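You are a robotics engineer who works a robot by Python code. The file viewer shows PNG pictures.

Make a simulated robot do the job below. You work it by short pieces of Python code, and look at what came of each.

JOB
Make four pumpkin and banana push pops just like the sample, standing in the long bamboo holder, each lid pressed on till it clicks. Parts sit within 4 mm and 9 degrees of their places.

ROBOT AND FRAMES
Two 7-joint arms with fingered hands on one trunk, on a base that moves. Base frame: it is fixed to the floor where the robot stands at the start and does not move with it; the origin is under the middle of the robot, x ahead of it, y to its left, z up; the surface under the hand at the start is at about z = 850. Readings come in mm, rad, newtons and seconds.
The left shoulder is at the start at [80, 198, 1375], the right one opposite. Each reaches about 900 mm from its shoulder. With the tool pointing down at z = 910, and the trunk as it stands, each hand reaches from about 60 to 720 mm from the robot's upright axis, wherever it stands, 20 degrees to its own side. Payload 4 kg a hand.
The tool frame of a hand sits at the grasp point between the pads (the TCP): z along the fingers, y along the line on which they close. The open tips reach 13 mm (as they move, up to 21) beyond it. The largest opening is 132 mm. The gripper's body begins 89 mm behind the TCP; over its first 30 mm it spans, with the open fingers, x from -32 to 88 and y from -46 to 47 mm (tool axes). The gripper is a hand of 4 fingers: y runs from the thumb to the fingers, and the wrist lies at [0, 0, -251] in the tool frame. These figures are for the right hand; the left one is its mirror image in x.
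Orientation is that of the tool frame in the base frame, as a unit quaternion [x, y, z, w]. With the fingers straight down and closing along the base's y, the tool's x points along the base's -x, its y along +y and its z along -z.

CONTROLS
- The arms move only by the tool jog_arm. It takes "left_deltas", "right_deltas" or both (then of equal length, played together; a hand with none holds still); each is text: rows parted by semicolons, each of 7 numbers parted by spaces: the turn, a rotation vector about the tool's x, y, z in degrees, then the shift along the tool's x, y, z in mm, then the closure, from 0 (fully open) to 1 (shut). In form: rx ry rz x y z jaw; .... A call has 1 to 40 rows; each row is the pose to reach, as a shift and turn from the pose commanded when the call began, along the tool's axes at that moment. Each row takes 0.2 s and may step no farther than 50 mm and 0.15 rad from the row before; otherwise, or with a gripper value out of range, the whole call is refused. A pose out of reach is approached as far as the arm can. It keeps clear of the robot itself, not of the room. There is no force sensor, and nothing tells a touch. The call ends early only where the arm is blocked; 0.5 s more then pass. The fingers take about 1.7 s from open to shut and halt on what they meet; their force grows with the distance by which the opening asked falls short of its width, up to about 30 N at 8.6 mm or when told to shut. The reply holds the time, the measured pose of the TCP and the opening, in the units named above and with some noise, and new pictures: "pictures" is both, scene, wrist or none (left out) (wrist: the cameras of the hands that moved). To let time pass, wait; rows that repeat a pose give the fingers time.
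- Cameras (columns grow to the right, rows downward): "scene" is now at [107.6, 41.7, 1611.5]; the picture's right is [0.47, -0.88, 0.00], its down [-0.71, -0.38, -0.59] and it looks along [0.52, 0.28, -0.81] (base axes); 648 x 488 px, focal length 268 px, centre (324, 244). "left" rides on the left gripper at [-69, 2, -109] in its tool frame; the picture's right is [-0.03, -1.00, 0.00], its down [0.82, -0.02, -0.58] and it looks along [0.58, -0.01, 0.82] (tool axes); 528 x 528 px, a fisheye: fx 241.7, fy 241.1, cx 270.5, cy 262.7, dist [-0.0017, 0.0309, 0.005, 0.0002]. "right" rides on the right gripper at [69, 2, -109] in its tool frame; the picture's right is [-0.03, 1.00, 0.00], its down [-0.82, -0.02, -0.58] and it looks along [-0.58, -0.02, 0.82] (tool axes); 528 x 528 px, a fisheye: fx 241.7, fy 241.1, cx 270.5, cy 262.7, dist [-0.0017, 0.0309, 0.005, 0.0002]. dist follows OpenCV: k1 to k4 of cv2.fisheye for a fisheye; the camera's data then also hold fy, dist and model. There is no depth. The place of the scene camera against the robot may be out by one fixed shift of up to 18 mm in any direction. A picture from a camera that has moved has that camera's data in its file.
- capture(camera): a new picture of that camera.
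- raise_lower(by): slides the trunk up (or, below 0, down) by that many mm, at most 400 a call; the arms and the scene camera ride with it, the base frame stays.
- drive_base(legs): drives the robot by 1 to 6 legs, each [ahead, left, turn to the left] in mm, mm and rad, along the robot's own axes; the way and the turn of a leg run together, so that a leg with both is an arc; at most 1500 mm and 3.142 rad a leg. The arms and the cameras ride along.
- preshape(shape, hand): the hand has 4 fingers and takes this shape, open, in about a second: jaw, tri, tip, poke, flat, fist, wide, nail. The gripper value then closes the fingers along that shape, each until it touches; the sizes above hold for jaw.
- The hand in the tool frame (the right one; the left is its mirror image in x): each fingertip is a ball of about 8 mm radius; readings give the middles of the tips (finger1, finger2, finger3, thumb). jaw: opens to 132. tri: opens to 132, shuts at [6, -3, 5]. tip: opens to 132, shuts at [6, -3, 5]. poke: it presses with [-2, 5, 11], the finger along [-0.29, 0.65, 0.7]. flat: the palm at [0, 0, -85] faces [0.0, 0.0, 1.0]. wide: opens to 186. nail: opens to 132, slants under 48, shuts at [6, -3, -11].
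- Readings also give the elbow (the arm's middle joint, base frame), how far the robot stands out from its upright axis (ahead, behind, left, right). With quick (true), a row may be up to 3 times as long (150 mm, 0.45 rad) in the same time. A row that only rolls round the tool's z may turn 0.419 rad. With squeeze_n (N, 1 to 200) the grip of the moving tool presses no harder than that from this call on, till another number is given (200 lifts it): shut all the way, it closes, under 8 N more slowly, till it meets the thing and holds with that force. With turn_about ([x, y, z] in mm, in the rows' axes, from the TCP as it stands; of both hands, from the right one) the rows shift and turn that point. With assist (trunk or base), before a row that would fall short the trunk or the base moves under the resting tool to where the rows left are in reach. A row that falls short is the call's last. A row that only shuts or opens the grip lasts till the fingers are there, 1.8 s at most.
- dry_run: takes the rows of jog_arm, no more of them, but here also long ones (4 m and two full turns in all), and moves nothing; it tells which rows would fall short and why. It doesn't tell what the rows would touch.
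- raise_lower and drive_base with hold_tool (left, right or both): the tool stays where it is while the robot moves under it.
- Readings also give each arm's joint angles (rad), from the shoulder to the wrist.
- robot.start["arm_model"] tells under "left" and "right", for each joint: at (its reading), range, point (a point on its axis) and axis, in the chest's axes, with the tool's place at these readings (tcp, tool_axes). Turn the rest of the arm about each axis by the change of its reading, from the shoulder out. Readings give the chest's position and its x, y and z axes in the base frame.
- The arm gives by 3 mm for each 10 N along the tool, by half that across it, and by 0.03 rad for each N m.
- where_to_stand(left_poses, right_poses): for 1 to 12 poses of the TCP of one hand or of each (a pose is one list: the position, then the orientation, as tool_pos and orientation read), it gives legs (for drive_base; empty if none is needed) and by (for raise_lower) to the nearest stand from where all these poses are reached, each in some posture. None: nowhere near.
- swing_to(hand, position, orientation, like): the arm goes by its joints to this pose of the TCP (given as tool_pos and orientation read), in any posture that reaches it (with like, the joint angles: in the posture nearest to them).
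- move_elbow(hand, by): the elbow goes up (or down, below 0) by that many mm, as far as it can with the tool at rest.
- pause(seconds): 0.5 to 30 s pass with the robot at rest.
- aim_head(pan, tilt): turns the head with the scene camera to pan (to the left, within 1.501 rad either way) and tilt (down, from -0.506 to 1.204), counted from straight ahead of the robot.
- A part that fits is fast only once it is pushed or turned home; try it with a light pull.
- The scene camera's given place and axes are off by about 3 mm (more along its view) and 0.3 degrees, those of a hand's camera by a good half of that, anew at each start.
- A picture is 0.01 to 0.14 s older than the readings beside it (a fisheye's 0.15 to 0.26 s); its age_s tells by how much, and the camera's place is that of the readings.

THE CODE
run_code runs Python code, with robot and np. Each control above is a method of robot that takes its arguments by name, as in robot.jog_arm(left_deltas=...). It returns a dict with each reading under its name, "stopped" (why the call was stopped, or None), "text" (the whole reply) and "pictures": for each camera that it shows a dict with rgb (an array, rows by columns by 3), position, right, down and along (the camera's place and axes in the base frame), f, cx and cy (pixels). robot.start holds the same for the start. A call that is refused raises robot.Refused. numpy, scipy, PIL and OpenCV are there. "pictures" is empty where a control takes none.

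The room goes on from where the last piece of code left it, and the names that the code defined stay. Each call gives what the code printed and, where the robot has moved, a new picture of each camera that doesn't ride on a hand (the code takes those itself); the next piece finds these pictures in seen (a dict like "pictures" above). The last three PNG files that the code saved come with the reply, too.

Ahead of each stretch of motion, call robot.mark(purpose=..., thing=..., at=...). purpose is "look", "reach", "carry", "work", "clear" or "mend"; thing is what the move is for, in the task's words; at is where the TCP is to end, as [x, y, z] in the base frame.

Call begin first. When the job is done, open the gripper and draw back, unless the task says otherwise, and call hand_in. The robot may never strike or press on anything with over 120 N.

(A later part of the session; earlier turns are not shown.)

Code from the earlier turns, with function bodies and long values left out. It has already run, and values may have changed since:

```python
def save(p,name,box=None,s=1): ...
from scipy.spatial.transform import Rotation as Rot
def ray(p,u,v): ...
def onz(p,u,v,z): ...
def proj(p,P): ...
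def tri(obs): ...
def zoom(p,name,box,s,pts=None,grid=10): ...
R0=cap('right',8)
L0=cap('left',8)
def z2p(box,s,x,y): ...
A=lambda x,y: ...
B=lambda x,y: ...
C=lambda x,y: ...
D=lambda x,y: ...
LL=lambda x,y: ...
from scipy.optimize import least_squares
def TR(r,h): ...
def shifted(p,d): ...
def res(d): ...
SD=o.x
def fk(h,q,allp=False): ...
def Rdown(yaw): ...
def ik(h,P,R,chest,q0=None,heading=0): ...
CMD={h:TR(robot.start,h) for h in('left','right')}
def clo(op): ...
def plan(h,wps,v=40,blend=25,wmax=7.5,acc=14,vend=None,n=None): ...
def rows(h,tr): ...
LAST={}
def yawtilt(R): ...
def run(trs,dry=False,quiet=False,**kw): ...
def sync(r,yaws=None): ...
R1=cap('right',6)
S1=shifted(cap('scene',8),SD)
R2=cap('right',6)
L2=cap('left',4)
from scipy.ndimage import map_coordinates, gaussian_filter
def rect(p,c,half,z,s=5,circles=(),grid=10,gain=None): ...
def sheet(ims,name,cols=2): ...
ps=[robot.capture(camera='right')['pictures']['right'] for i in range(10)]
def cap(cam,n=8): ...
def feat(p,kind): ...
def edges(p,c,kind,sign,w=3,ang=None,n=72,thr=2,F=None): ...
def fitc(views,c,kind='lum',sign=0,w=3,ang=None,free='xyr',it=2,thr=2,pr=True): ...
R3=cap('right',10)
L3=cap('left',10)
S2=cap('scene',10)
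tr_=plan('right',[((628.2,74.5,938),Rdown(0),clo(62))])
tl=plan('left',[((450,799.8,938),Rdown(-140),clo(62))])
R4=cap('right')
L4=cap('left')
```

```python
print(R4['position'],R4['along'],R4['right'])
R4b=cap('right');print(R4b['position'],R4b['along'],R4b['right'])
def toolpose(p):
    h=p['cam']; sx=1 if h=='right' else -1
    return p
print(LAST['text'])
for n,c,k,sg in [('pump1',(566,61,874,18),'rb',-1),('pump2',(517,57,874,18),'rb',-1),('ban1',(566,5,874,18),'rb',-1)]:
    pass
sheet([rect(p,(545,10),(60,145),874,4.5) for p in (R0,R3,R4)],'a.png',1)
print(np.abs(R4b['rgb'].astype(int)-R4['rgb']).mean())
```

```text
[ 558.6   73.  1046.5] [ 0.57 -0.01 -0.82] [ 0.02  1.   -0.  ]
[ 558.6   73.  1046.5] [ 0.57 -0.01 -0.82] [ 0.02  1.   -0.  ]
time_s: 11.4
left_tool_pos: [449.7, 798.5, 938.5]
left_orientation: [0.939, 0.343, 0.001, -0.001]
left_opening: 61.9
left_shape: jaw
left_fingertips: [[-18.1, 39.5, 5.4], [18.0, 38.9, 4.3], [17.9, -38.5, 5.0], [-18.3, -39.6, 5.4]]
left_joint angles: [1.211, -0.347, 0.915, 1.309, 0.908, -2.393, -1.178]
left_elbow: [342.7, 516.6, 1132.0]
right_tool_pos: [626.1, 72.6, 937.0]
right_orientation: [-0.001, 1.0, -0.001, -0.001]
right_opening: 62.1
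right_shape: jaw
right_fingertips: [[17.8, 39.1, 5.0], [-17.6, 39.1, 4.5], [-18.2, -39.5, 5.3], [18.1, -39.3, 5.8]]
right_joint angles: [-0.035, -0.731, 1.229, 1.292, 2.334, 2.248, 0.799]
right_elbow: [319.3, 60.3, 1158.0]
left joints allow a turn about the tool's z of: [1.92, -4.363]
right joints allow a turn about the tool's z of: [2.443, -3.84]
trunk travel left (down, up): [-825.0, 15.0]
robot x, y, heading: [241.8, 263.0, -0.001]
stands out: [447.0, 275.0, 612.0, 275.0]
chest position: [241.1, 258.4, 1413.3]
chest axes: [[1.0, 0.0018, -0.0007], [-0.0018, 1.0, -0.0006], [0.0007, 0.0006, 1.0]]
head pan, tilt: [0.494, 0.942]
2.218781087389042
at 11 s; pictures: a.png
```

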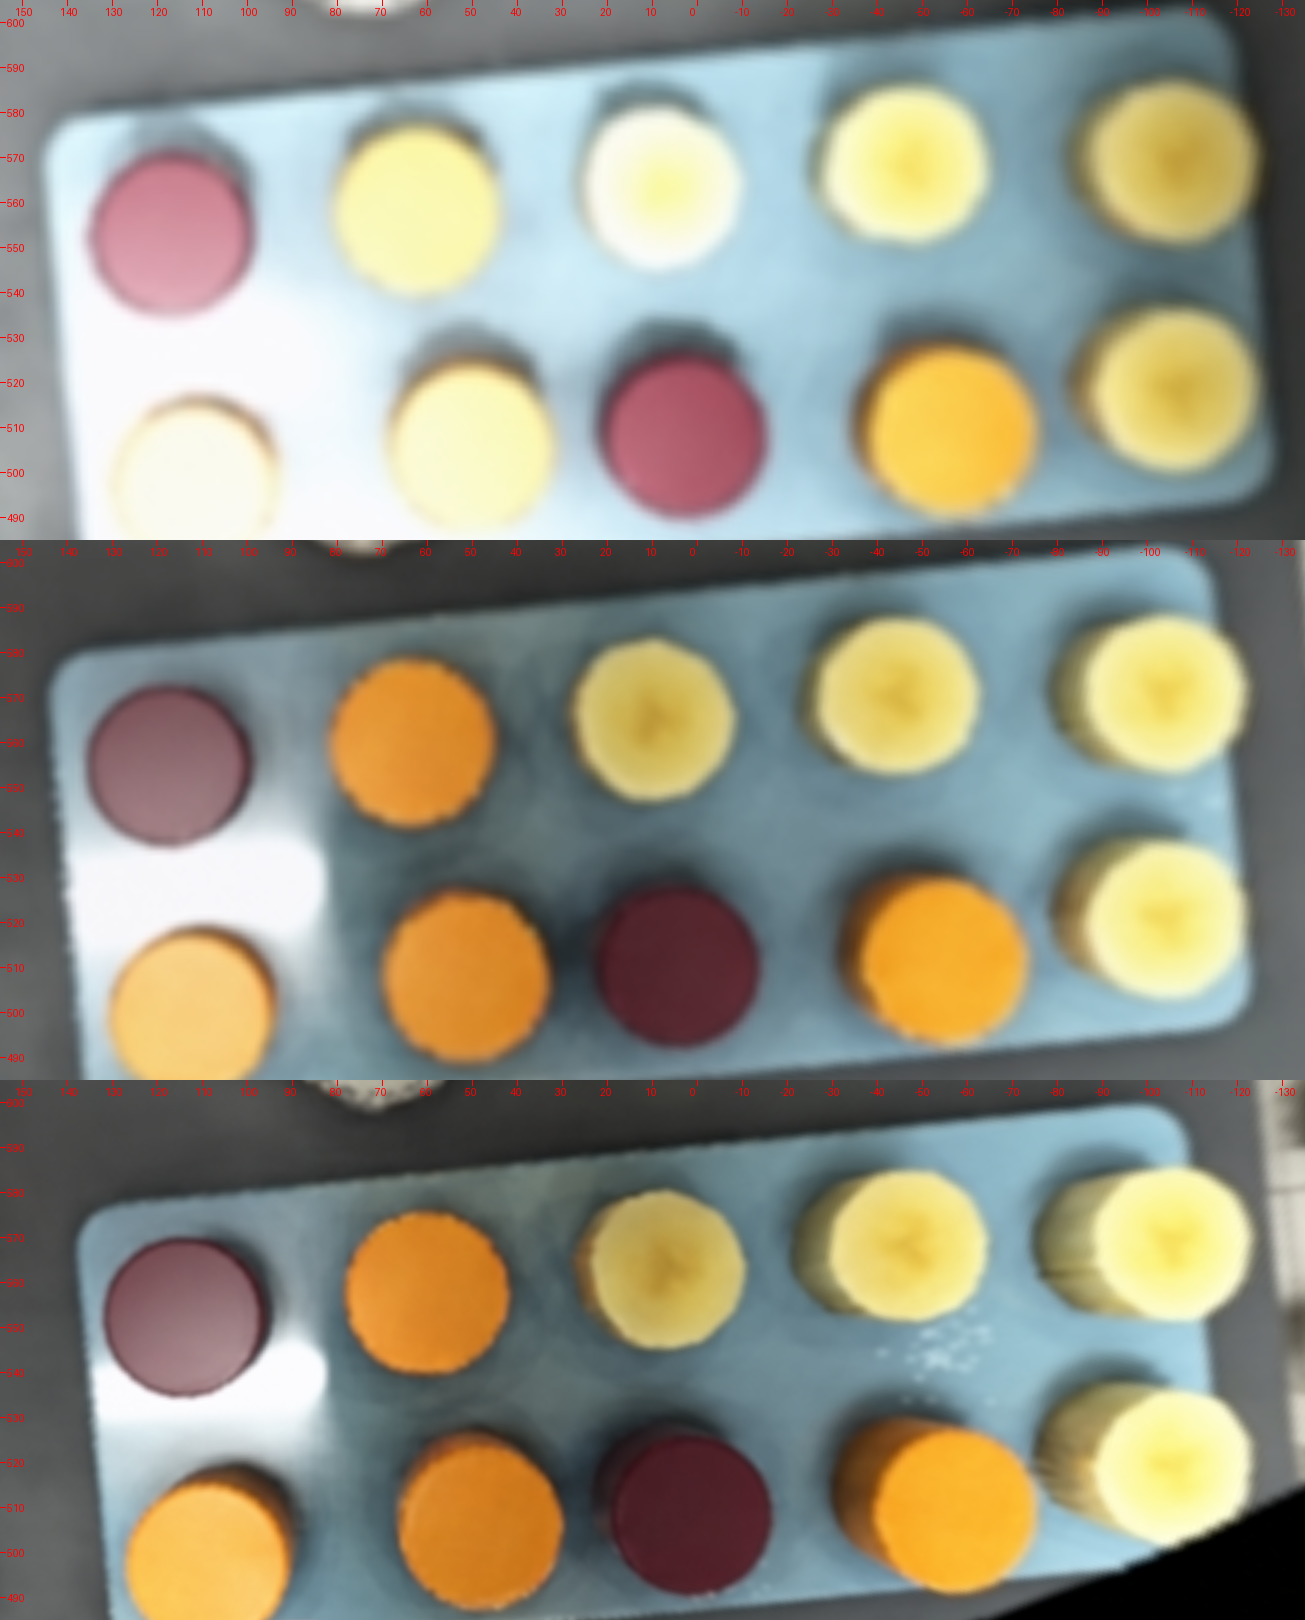

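```python
np.set_printoptions(precision=2,suppress=True)
def camtool(p,r,h):
    P,R=TR(r,h); return R.T@(p['position']-P), R.T@p['along']*100,R.T@p['right']*100
print('start',camtool(R0,robot.start,'right'),camtool(L0,robot.start,'left'))
print('now',camtool(R4,LAST,'right'),camtool(L4,LAST,'left'))
for i in range(3):
    r=robot.pause(seconds=0.5); p=cap('right',2); pl=cap('left',2)
    print(r['right_tool_pos'],r['left_tool_pos'],r['chest position'],r['right_joint angles'])
    print('   ',p['position'],p['along']*100,camtool(p,r,'right')[0],pl['position'],camtool(pl,r,'left')[0])
    fitc([p],(558.5,59.5,874,18.3),'rb',-1)
```

```text
start (array([  69.22,    2.1 , -109.16]), array([-57.93,  -1.43,  81.49]), array([-2.6 , 99.97, -0.1 ])) (array([ -66.62,    1.7 , -109.37]), array([57.82, -1.3 , 81.58]), array([ -2.39, -99.97,   0.09]))
now (array([  67.72,    0.32, -109.37]), array([-57.65,  -1.27,  81.71]), array([-2.4 , 99.97, -0.13])) (array([ -69.55,    2.34, -109.48]), array([57.61, -1.24, 81.73]), array([ -2.57, -99.96,   0.3 ]))
[626.2, 72.5, 937.2] [449.9, 798.5, 938.4] [241.3, 258.6, 1413.3] [-0.035, -0.731, 1.229, 1.293, 2.335, 2.248, 0.799]
    [ 558.7   73.1 1046.6] [ 57.53  -1.37 -81.79] [  67.72    0.52 -109.27] [ 398.   751.6 1047.8] [ -69.63    2.27 -109.58]
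fit [558.55  60.34 874.    18.17] n 72 mad 0.09
[626.1, 72.8, 936.8] [449.8, 798.4, 938.4] [241.3, 258.5, 1413.3] [-0.037, -0.731, 1.229, 1.293, 2.335, 2.246, 0.801]
    [ 558.6   73.3 1046.3] [ 57.55  -1.36 -81.78] [  67.72    0.42 -109.37] [ 398.   751.5 1047.8] [ -69.56    2.21 -109.58]
fit [558.57  60.25 874.    18.21] n 72 mad 0.08
[626.1, 72.8, 936.8] [449.8, 798.5, 938.5] [241.2, 258.5, 1413.3] [-0.037, -0.731, 1.229, 1.293, 2.335, 2.246, 0.801]
    [ 558.6   73.3 1046.3] [ 57.54  -1.36 -81.78] [  67.72    0.42 -109.37] [ 397.9  751.5 1047.8] [ -69.7     2.22 -109.48]
fit [558.54  60.32 874.    18.21] n 72 mad 0.08
at 13 s; pictures: scene
```

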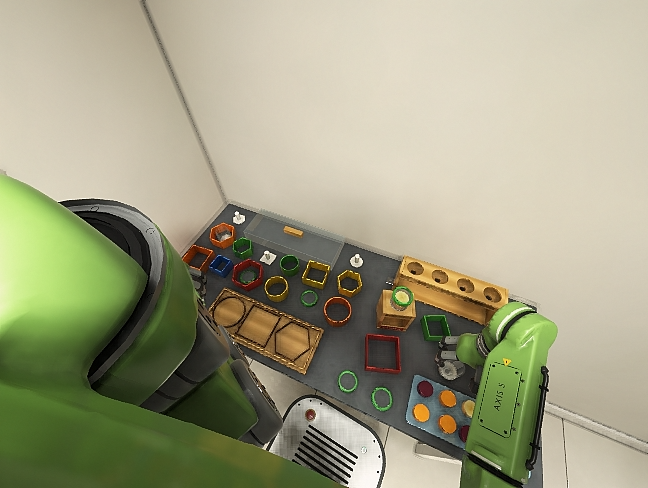

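```python
rd={'R0':(R0,[631.3,81.5,1149.5],[0,1,0,-.001]),'R1':(R1,[631.6,81.6,1193.4],[0,1,-.001,-.001]),'R2':(R2,[382.7,-188.3,1045.0],[0,1,-.001,-.001]),'R3':(R3,[625.4,70.6,1045.8],[-.001,1,-.002,-.002]),'R4':(R4,[626.1,72.6,937.0],[-.001,1,-.001,-.001])}
for k,(p,P,q) in rd.items():
    print(k,camtool(p,{'right_tool_pos':P,'right_orientation':q},'right'))
ld={'L0':(L0,[363.4,390.6,986.6],[0,1,0,.001]),'L2':(L2,[208.9,539.9,1045.1],[.939,.343,.001,-.001]),'L3':(L3,[450,799.7,1044.9],[.939,.344,0,0]),'L4':(L4,[449.7,798.5,938.5],[.939,.343,.001,-.001])}
for k,(p,P,q) in ld.items():
    print(k,camtool(p,{'left_tool_pos':P,'left_orientation':q},'left'))
def nominal(p,P,q,h='right'):
    R=Rot.from_quat(q).as_matrix(); o=dict(p)
    o['position']=np.array(P)+R@np.array([69,2,-109.]); al=np.array([-57.8,-1.4,81.6]);al/=np.linalg.norm(al); ri=np.array([-2.5,100,-.05]);ri-=al*(ri@al);ri/=np.linalg.norm(ri)
    o['along']=R@al;o['right']=R@ri;o['down']=R@np.cross(al,ri); return o
for k in('R0','R1','R3','R4'):
    p,P,q=rd[k]; print(k)
    for pp in (p,nominal(p,P,q)):
        print([fitc([pp],c,kd,sg,w=4,pr=False)[[0,1,3]] for c,kd,sg in [((559,61.5,874,18.3),'rb',-1),((553,116,874,18),'rg',-1),((568,-105,874,18),'rb',-1)]])
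```

```text
R0 (array([  69.22,    2.1 , -109.16]), array([-57.93,  -1.43,  81.49]), array([-2.6 , 99.97, -0.1 ]))
R1 (array([  69.32,    2.38, -108.17]), array([-57.74,  -1.52,  81.63]), array([-2.52, 99.97,  0.07]))
R2 (array([  69.32,    0.68, -109.56]), array([-57.68,  -1.44,  81.68]), array([-2.68, 99.97, -0.14]))
R3 (array([  68.53,    2.  , -107.84]), array([-57.85,  -1.33,  81.54]), array([-2.59, 99.97, -0.21]))
R4 (array([  67.72,    0.32, -109.37]), array([-57.65,  -1.27,  81.71]), array([-2.4 , 99.97, -0.13]))
L0 (array([ -66.62,    1.7 , -109.37]), array([57.82, -1.3 , 81.58]), array([ -2.39, -99.97,   0.09]))
L2 (array([ -66.72,    3.02, -110.88]), array([57.61, -1.38, 81.73]), array([ -2.46, -99.96,   0.03]))
L3 (array([ -68.71,    2.24, -109.1 ]), array([57.66, -1.32, 81.69]), array([ -2.29, -99.98,   0.  ]))
L4 (array([ -69.55,    2.34, -109.48]), array([57.61, -1.24, 81.73]), array([ -2.57, -99.96,   0.3 ]))
R0
[array([558.41,  62.38,  18.93]), array([552.74, 116.77,  18.04]), array([ 568.68, -104.07,   18.73])]
[array([558.03,  62.12,  18.92]), array([552.29, 116.49,  18.03]), array([ 568.51, -104.26,   18.72])]
R1
[array([558.35,  61.81,  18.79]), array([552.73, 115.99,  17.93]), array([ 568.98, -105.13,   17.9 ])]
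[array([558.95,  61.96,  18.83]), array([553.31, 116.23,  17.97]), array([ 569.59, -105.16,   17.99])]
R3
[array([559.83,  63.43,  18.17]), array([554.85, 117.66,  17.9 ]), array([ 570.74, -103.94,   17.56])]
[array([559.17,  62.96,  18.25]), array([554.13, 117.39,  17.96]), array([ 570.29, -103.31,   18.49])]
R4
[array([557.5 ,  60.25,  18.06]), array([552.26, 113.96,  17.93]), array([ 568.6 , -104.62,   18.06])]
[array([556.53,  61.79,  18.02]), array([551.35, 115.4 ,  17.88]), array([ 567.52, -103.16,   17.91])]
at 13 s; pictures: none, as the robot has not moved
```

```python
MT={'right':np.array([69,2,-109.]),'left':np.array([-69,2,-109.])}
def capn(h,n=8):
    p=cap(h,n); P,R=TR(LAST,h); p['given']=p['position']; p['position']=P+R@MT[h]; p['tcp']=P; p['R']=R; return p
LAST.update(r)
def err(h): return np.array(LAST[h+'_tool_pos'])-CMD[h][0]
def cur(h): return np.array(LAST[h+'_tool_pos'],float)
def grip(hs,c=1.0,sq=10,n=1):
    tr={h:[(CMD[h][0],CMD[h][1],c)]*n for h in hs}
    r=run(tr,squeeze_n=sq) if sq else run(tr)
    for h in hs: print(h,'tips',r[h+'_fingertips'])
    return r
tr_=plan('right',[(np.array([624.3,72.7,908])-err('right'),)],v=20)
tl=plan('left',[(np.array([450.0,799.5,909])-err('left'),)],v=20)
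run({'left':tl,'right':tr_})
r=grip(['left','right'],sq=10)
R5=capn('right');L5=capn('left')
sheet([zoom(R5,None,(170,150,370,320),4),zoom(L5,None,(170,150,370,320),4)],'a.png',2)
```

```text
left 3 rows t 13.8 pos [451.3 800.2 909.2] err [ 1.1 -0.6  0.7] ypr [-139.87    0.      0.  ] open 61.9 q [1.213, -0.312, 0.82, 1.302, 0.826, -2.274, -1.26]
right 3 rows t 13.8 pos [625.   72.3 908.8] err [-1.4 -2.1 -0.4] ypr [ 0.11  0.23 -0.11] open 62.1 q [-0.04, -0.693, 1.133, 1.29, 2.395, 2.15, 0.864]
left 1 rows t 15.9 pos [451.1 800.  909.2] err [ 0.9 -0.8  0.7] ypr [-139.76    0.15   -0.07] open 24.8 q [1.213, -0.314, 0.819, 1.304, 0.826, -2.274, -1.26]
right 1 rows t 15.9 pos [624.7  72.2 908.9] err [-1.7 -2.2 -0.3] ypr [ 0.11  0.11 -0.11] open 26.5 q [-0.04, -0.695, 1.133, 1.292, 2.395, 2.149, 0.864]
left tips [[-17.9, 19.9, 5.0], [18.1, 21.6, 4.9], [18.3, -21.5, 4.3], [-19.4, -19.4, 4.9]]
right tips [[17.9, 18.9, 4.9], [-18.2, 23.9, 4.9], [-18.1, -24.0, 5.7], [17.6, -17.5, 5.4]]
at 16 s; pictures: scene, a.png
```

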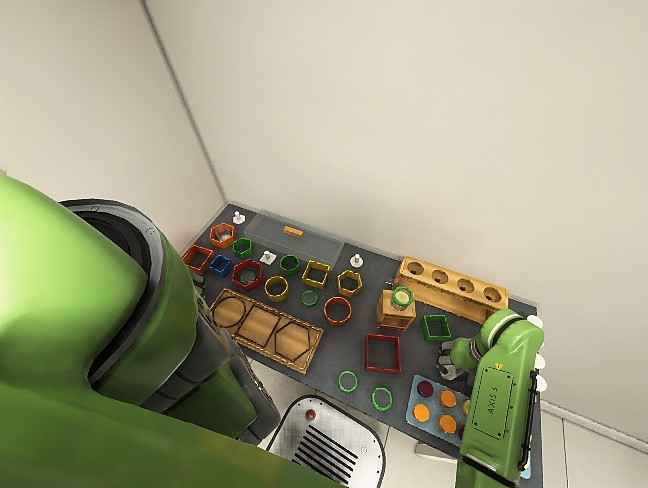

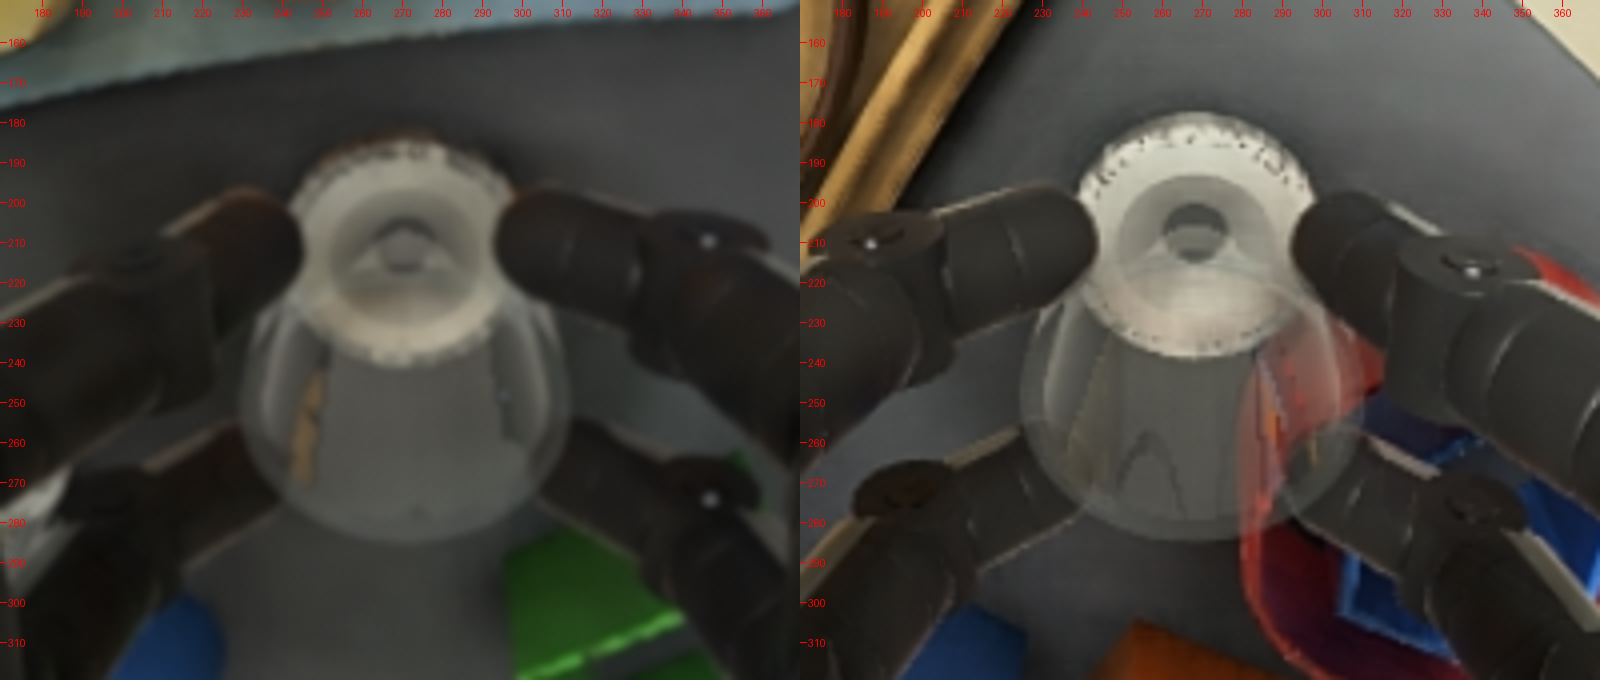

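```python
def tipcircle(h,r=None):
    T=np.array((r or LAST)[h+'_fingertips'])
    o=least_squares(lambda v:np.hypot(T[:,0]-v[0],T[:,1]-v[1])-v[2],[0,0,28]); return o.x,o.fun
def given(p):
    q=dict(p); q['position']=p['given']; return q
for h in('right','left'): print(tipcircle(h))
for pp in (given(R5),R5):
    print([fitc([pp],c,kd,sg,w=4,pr=False)[[0,1,3]] for c,kd,sg in [((558,61.5,874,18.3),'rb',-1),((552,115,874,18),'rg',-1),((568,-104,874,18),'rb',-1)]])
print(R5['given']-R5['position'],L5['given']-L5['position'])
sheet([rect(R5,(626,72),30,915,10),rect(L5,(451,800),30,915,10),rect(R5,(626,72),30,860,10),rect(L5,(451,800),30,860,10)],'c.png',2)
```

```text
(array([-3.58,  0.31, 28.04]), array([ 0.37, -0.28,  0.28, -0.37]))
(array([ 0.82, -0.24, 27.68]), array([-0.18,  0.17, -0.16,  0.18]))
[array([558.84,  61.99,  18.12]), array([553.74, 116.04,  17.92]), array([ 569.48, -103.29,   18.13])]
[array([557.76,  60.36,  18.15]), array([552.65, 114.49,  17.95]), array([ 568.42, -105.18,   18.19])]
[ 1.09  1.62 -0.23] [-1.39  0.78  1.08]
at 16 s; pictures: c.png
```

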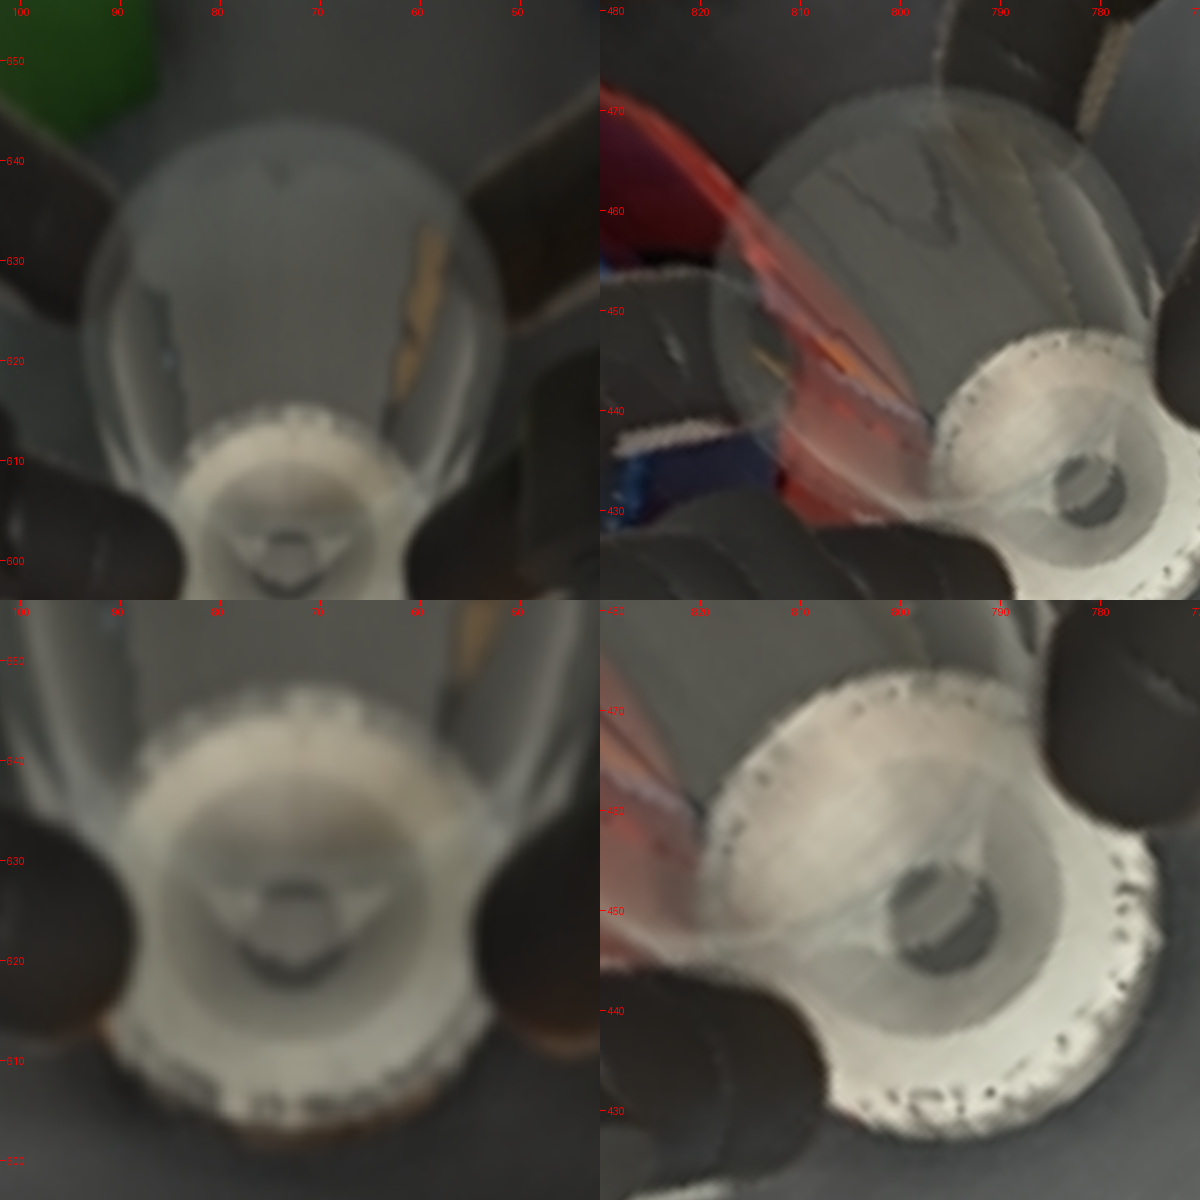

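```python
for n,p,c in [('R3',R3,(627.6,74.5)),('R4',R4,(624,71.2)),('R5',R5,(624,72.5)),('L3',L3,(449.4,799.2)),('L4',L4,(449.8,798.5)),('L5',L5,(451,797.6))]:
    a0=0 if n[0]=='R' else 40
    rim=fitc([p],(*c,915,21.2),'lum',-1,w=2,ang=[(a0-100,a0+100)],thr=.4,pr=False)
    fun=fitc([p],(c[0]+(1 if n in('R4','R5') else 0),c[1],860,13.4),'lum',1,w=1.8,thr=.8,pr=False)
    print(n,p['position'],'rim',rim,'funnel',fun)
def ov(p,cs,box,s,gain=None):
    pts=[]
    for x,y,z,r_ in cs:
        t=np.linspace(0,2*np.pi,40,endpoint=False); pts+=list(np.stack([x+r_*np.cos(t),y+r_*np.sin(t),np.full_like(t,z)],-1))
    q=dict(p)
    if gain: q['rgb']=np.clip((p['rgb'].astype(float)-gain[0])*255/(gain[1]-gain[0]),0,255).astype(np.uint8)
    return zoom(q,None,box,s,pts=pts if pts else None)
sheet([ov(R4,[],(225,160,320,265),8,(50,170)),ov(L4,[],(225,160,320,265),8,(60,190)),ov(R5,[],(225,170,320,290),7,(40,170)),ov(L5,[],(220,170,315,290),7,(50,190))],'a.png',2)
```

```text
R3 [ 557.3   72.9 1153.9] rim [629.31  74.4  915.    19.58] funnel [627.57  74.5  860.    13.24]
R4 [ 558.6   73.  1046.5] rim [622.77  71.4  915.    21.26] funnel [624.84  71.32 860.    13.32]
R5 [ 555.91   74.28 1018.03] rim [622.71  72.76 915.    21.18] funnel [625.25  72.63 860.    13.43]
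L3 [ 399.   753.6 1154. ] rim [451.26 800.93 915.    19.38] funnel [449.44 799.34 860.    13.58]
L4 [ 397.9  751.6 1047.8] rim [448.96 797.9  915.    22.16] funnel [449.94 798.71 860.    13.95]
L5 [ 399.59  753.62 1018.02] rim [450.21 796.8  915.    22.11] funnel [451.25 797.82 860.    14.02]
at 16 s; pictures: a.png
```

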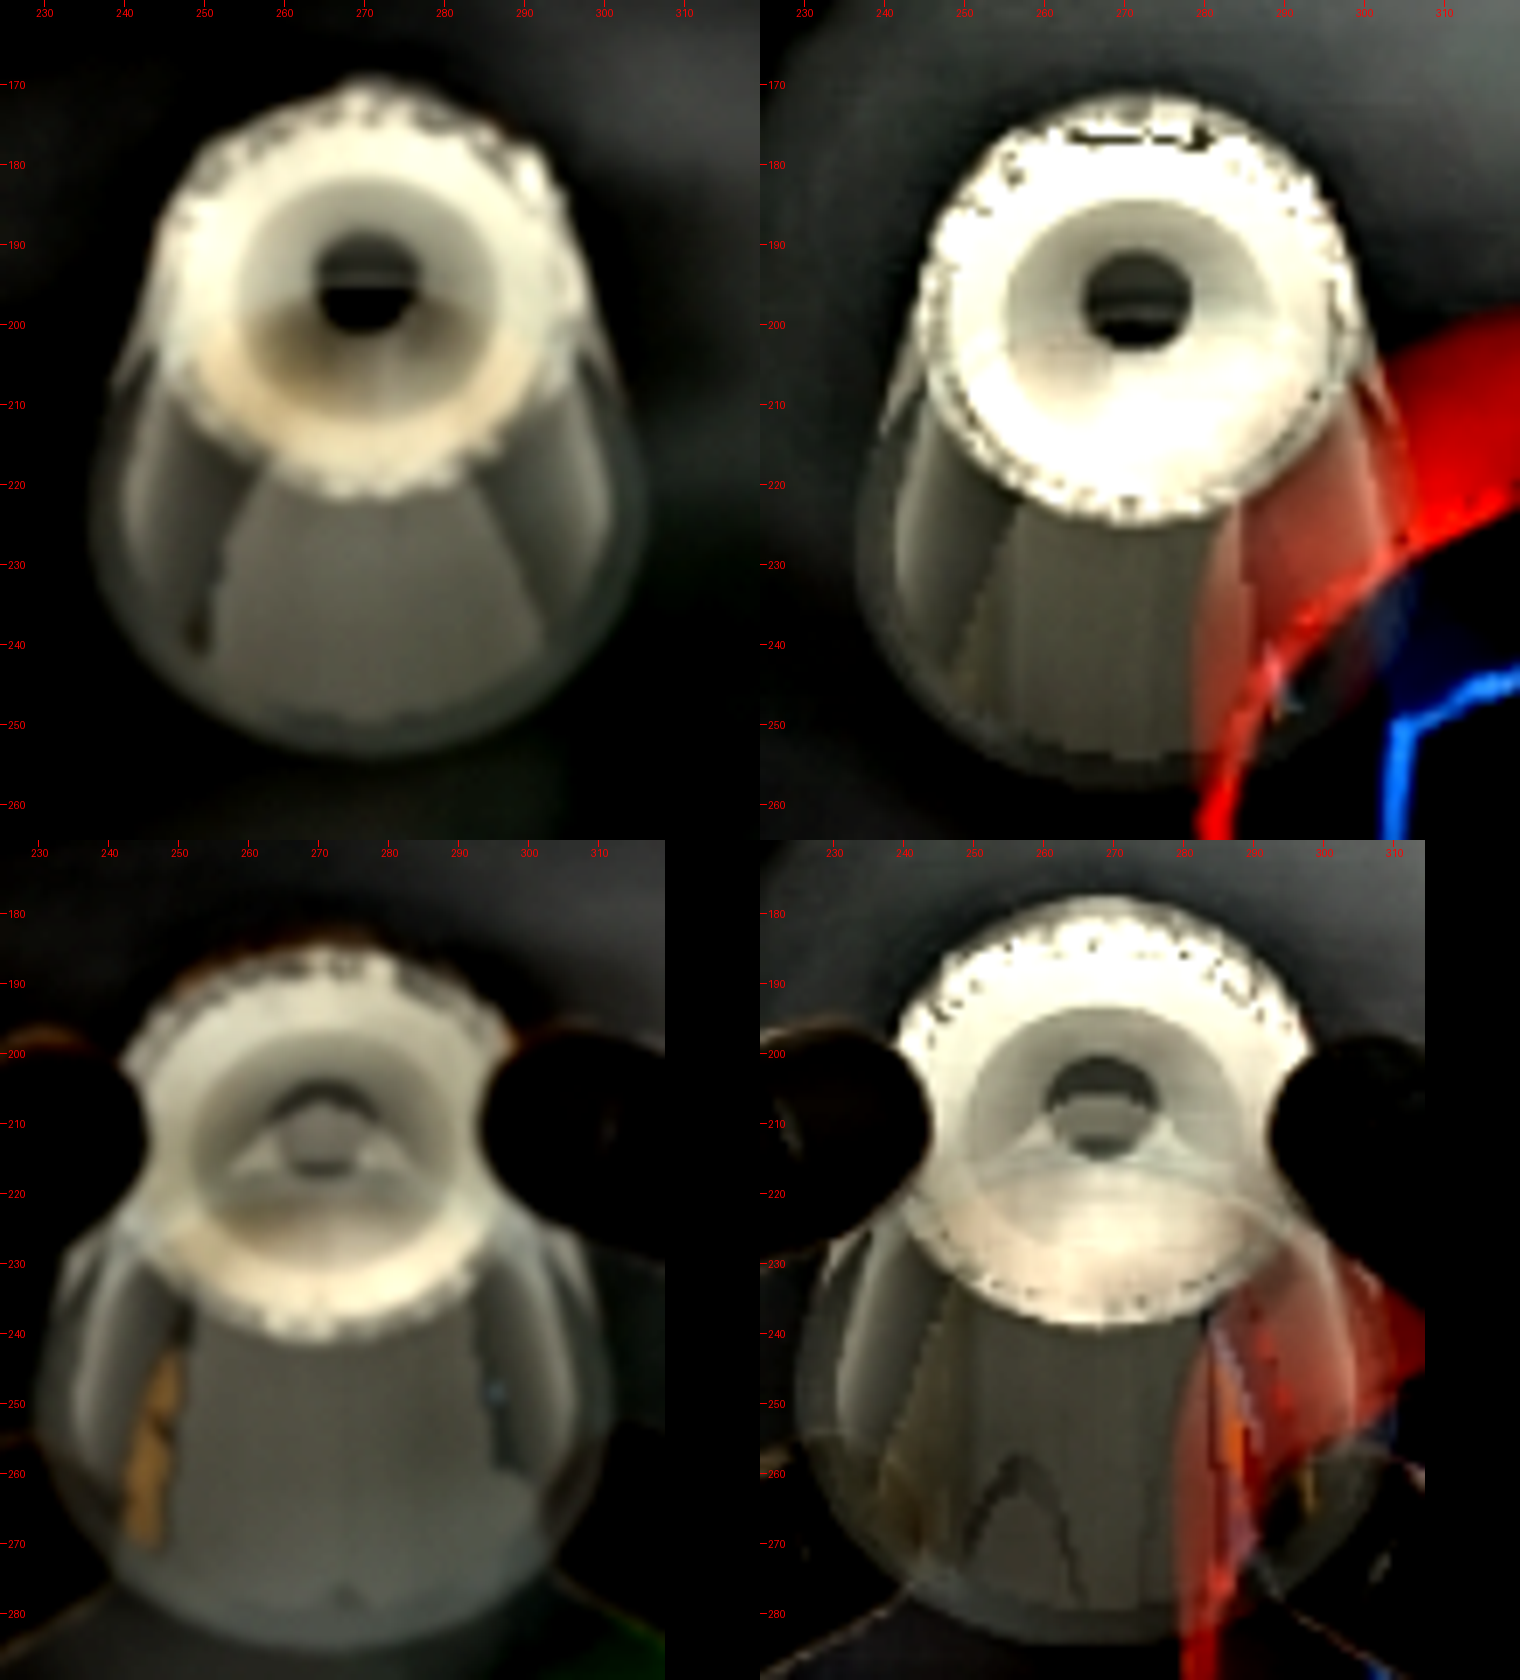

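```python
def toolcam(p,h,d=np.zeros(3),rv=np.zeros(3)):
    sx=1 if h=='right' else -1
    al=np.array([-57.72*sx,-1.35,81.65]);al/=np.linalg.norm(al); ri=np.array([-2.5,100*sx,-.05]);ri-=al*(ri@al);ri/=np.linalg.norm(ri)
    Q=Rot.from_rotvec(rv).as_matrix()
    o=dict(p);o['position']=MT[h]+d;o['along']=Q@al;o['right']=Q@ri;o['down']=Q@np.cross(al,ri);return o
def sphere_pts(p,c,r_,n=48):
    a=c-p['position'];D=np.linalg.norm(a);a/=D
    e1=p['right']-a*(a@p['right']);e1/=np.linalg.norm(e1);e2=np.cross(a,e1)
    t=np.linspace(0,2*np.pi,n,endpoint=False); s=r_/D
    return p['position']+D*(a*np.sqrt(1-s*s)+s*(np.cos(t)[:,None]*e1+np.sin(t)[:,None]*e2))
T80=[np.array([x,y,5.2]) for x in(18,-18) for y in(48,-48)]
ims=[]
for p,h,T in[(R2,'right',T80),(L2,'left',T80)]:
    q=toolcam(p,h); ims.append(zoom(q,None,(140,180,400,300),6,pts=np.concatenate([sphere_pts(q,c,8) for c in T]),grid=20))
sheet(ims,'a.png',1)
```

```text
at 16 s; pictures: a.png
```

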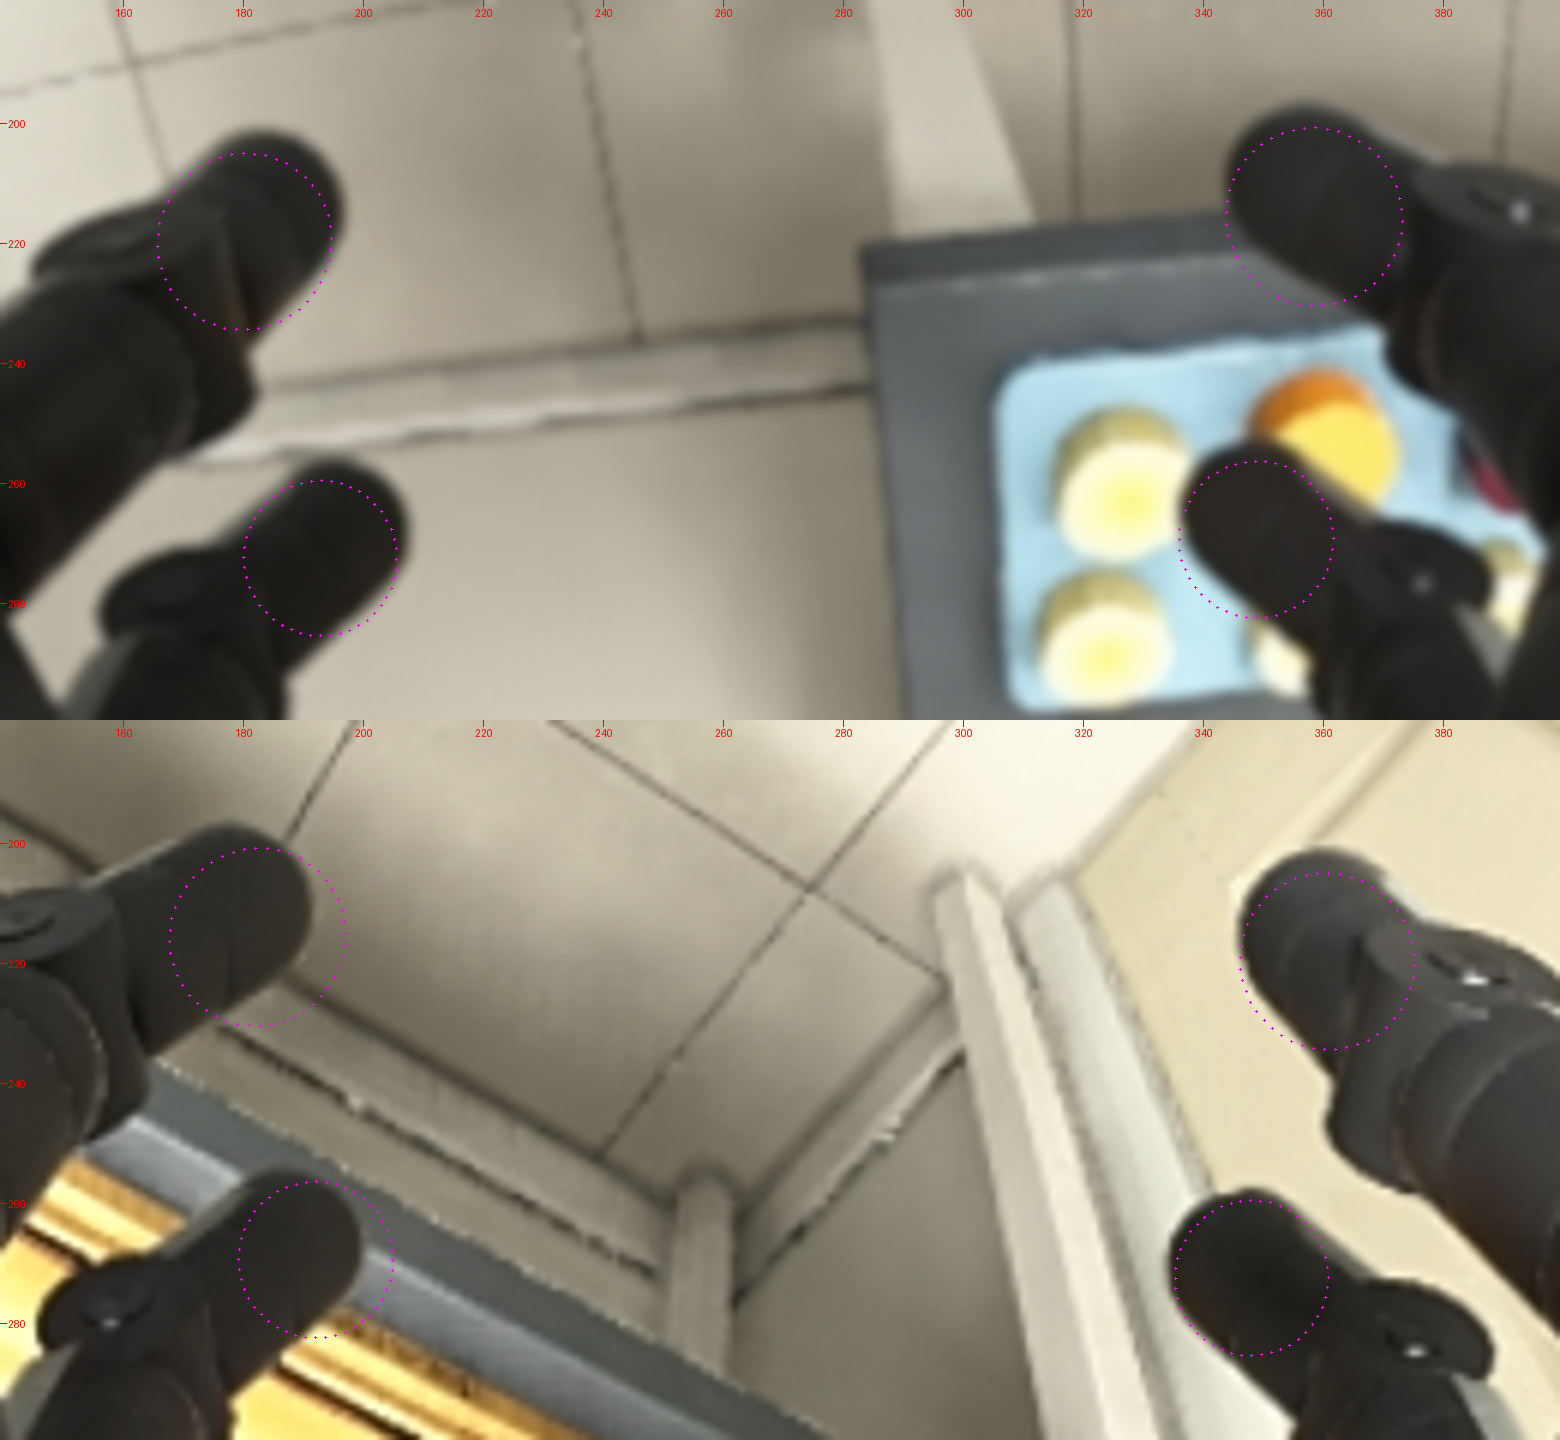

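```python
def tip_edges(q,c,r_=7.6,w=5):
    # edge points on the free end of a fingertip
    F=feat(q,'lum'); uc=proj(q,c); rp=np.linalg.norm(proj(q,sphere_pts(q,c,r_))-uc,axis=1).mean()
    left=uc[0]<270; out=[]
    a0=-42 if left else -138
    for a in np.radians(np.linspace(a0-65,a0+65,24)):
        s=np.arange(rp-w-1,rp+w+1,.1); uv=uc+s[:,None]*np.array([np.cos(a),np.sin(a)])
        f=map_coordinates(F,[uv[:,1],uv[:,0]],order=1); g=np.gradient(gaussian_filter(f,5,mode='nearest'))*10
        i=np.argmax(g)
        if 3<i<len(s)-4 and g[i]>8: out.append(uv[i])
    return out
def tipsT(op): return [np.array([x,y,5.1]) for x in(18,-18) for y in(op/2+8,-op/2-8)]
data={}
for h,views in(('right',[(R2,80.2),(R3,80.2),(R4,62)]),('left',[(L2,80),(L3,80),(L4,62)])):
    data[h]=[]
    for p,op in views:
        q=toolcam(p,h)
        for c in tipsT(op):
            for e in tip_edges(q,c): data[h].append((c,ray(q,*e)))
def f(v):
    o=[]
    for k,h in enumerate(('right','left')):
        C=np.array([d[0] for d in data[h]]);Dd=np.array([d[1] for d in data[h]])
        a=C-(MT[h]+v[3*k:3*k+3]); o.append(np.linalg.norm(np.cross(a,Dd),axis=1)-v[6+k])
    return np.concatenate(o)
o=least_squares(f,[0,0,0,0,0,0,7.5,7.5],loss='cauchy',f_scale=.3); print(o.x,np.median(np.abs(o.fun)),len(o.fun))
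DM={'right':o.x[:3],'left':o.x[3:6]}
for h,p in(('right',R5),('left',L5)):
    q=dict(p); q['position']=p['tcp']+p['R']@(MT[h]+DM[h]); tc=tipcircle(h)[0]; c=p['tcp']+p['R']@np.array([tc[0],tc[1],0]); print(h,'fingers say',c)
    a0=0 if h=='right' else 40
    for z in(911,913,915): print(z,fitc([q],(c[0]-(915-z)*0-2*(h=='right'),c[1],z,21.3),'lum',-1,w=2.5,ang=[(a0-100,a0+100)],thr=.4,pr=False))
    for z in(858,860,862): print(z,fitc([q],(c[0]-1*(h=='right'),c[1],z,13.5),'lum',1,w=2,thr=.8,pr=False))
```

```text
[-0.7  -0.62 -3.77  3.21 -1.92  2.01  7.79  7.63] 0.18172292619938002 449
right fingers say [628.27  72.52 908.89]
911 [629.38  73.36 911.    21.29]
913 [627.12  72.07 913.    22.39]
915 [625.86  72.08 915.    21.95]
858 [628.47  71.95 858.    13.9 ]
860 [627.61  71.99 860.    13.75]
862 [626.74  72.01 862.    13.58]
left fingers say [451.57 800.71 909.2 ]
911 [452.41 801.19 911.    22.53]
913 [451.44 800.37 913.    22.08]
915 [450.45 799.53 915.    21.66]
858 [452.47 801.36 858.    14.02]
860 [451.82 800.8  860.    13.84]
862 [451.16 800.23 862.    13.67]
at 16 s; pictures: none, as the robot has not moved
```

```python
for h in MT: MT[h]=MT[h]+DM[h]
YR=5.3; YL=-174.7
robot.mark(purpose='carry',thing='push pop tubes to the long bamboo holder',at=[837,45,1003])
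c=CMD['right'][0]; tr_=plan('right',[(c+[0,0,60],),((720,55,1045),Rdown(YR)),((792,42,1045),Rdown(YR))],blend=40)
c=CMD['left'][0]; tl=plan('left',[(c+[0,0,75],),((620,540,1060),Rdown(-160)),((755,345,1075),Rdown(YL))],blend=60)
run({'left':tl,'right':tr_},dry=True)
```

```text
19 rows left hand would fall short: row 7, 8, 9, 10, 11, 12, 13, 14, 15, 16, 17, 18, 19 (row 7: the arm would meet the robot's body; short by 10.0 mm and 0.017 rad; another posture of the arm reaches the last pose; with assist the robot looks for a place from which the rows are in reach)
left fingertips at the last pose, as now bent (base frame): [[738.0, 322.0, 1071.0], [774.0, 323.0, 1071.0], [770.0, 367.0, 1071.0], [733.0, 361.0, 1071.0]]
right fingertips at the last pose, as now bent (base frame): [[771.0, 57.0, 1040.0], [806.0, 66.0, 1039.0], [811.0, 18.0, 1040.0], [773.0, 20.0, 1040.0]]
at 16 s; pictures: scene
```

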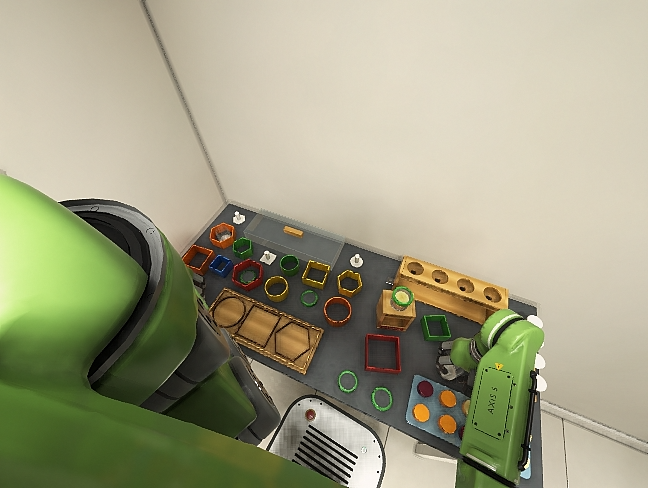

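```python
c=CMD['left'][0]; tl=plan('left',[(c+[0,0,70],),((620,760,1000),Rdown(-148)),((750,560,1040),Rdown(-162)),((765,345,1070),Rdown(YL))],blend=[30,100,100])
d=run({'left':tl,'right':tr_},dry=True)
if 'every row' in d['text']:
    r=run({'left':tl,'right':tr_})
    R6=capn('right');L6=capn('left')
    save(R6,'a.png',s=2);save(L6,'b.png',s=2)
    print(tipcircle('right'),tipcircle('left'))
```

```text
20 rows every row is in reach
left fingertips at the last pose, as now bent (base frame): [[748.0, 322.0, 1066.0], [784.0, 323.0, 1066.0], [780.0, 367.0, 1066.0], [743.0, 361.0, 1066.0]]
right fingertips at the last pose, as now bent (base frame): [[771.0, 57.0, 1040.0], [806.0, 66.0, 1039.0], [811.0, 18.0, 1040.0], [773.0, 20.0, 1040.0]]
left 20 rows t 21.2 pos [ 763.8  342.7 1072.9] err [-1.2 -2.3  2.9] ypr [-174.61    0.22    0.13] open 25.7 q [-0.25, -0.089, 1.428, 0.623, 1.026, -2.553, -0.202]
right 20 rows t 21.2 pos [ 790.    39.5 1043.7] err [-2.  -2.5 -1.3] ypr [ 5.27  0.23 -0.1 ] open 25.0 q [0.042, -0.005, 1.236, 0.703, 2.145, 2.512, 0.443]
(array([-3.65,  0.05, 27.28]), array([ 0.39, -0.28,  0.27, -0.38])) (array([ 1.26, -0.44, 27.07]), array([ 0.23, -0.2 ,  0.19, -0.22]))
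at 21 s; pictures: scene, a.png, b.png
```

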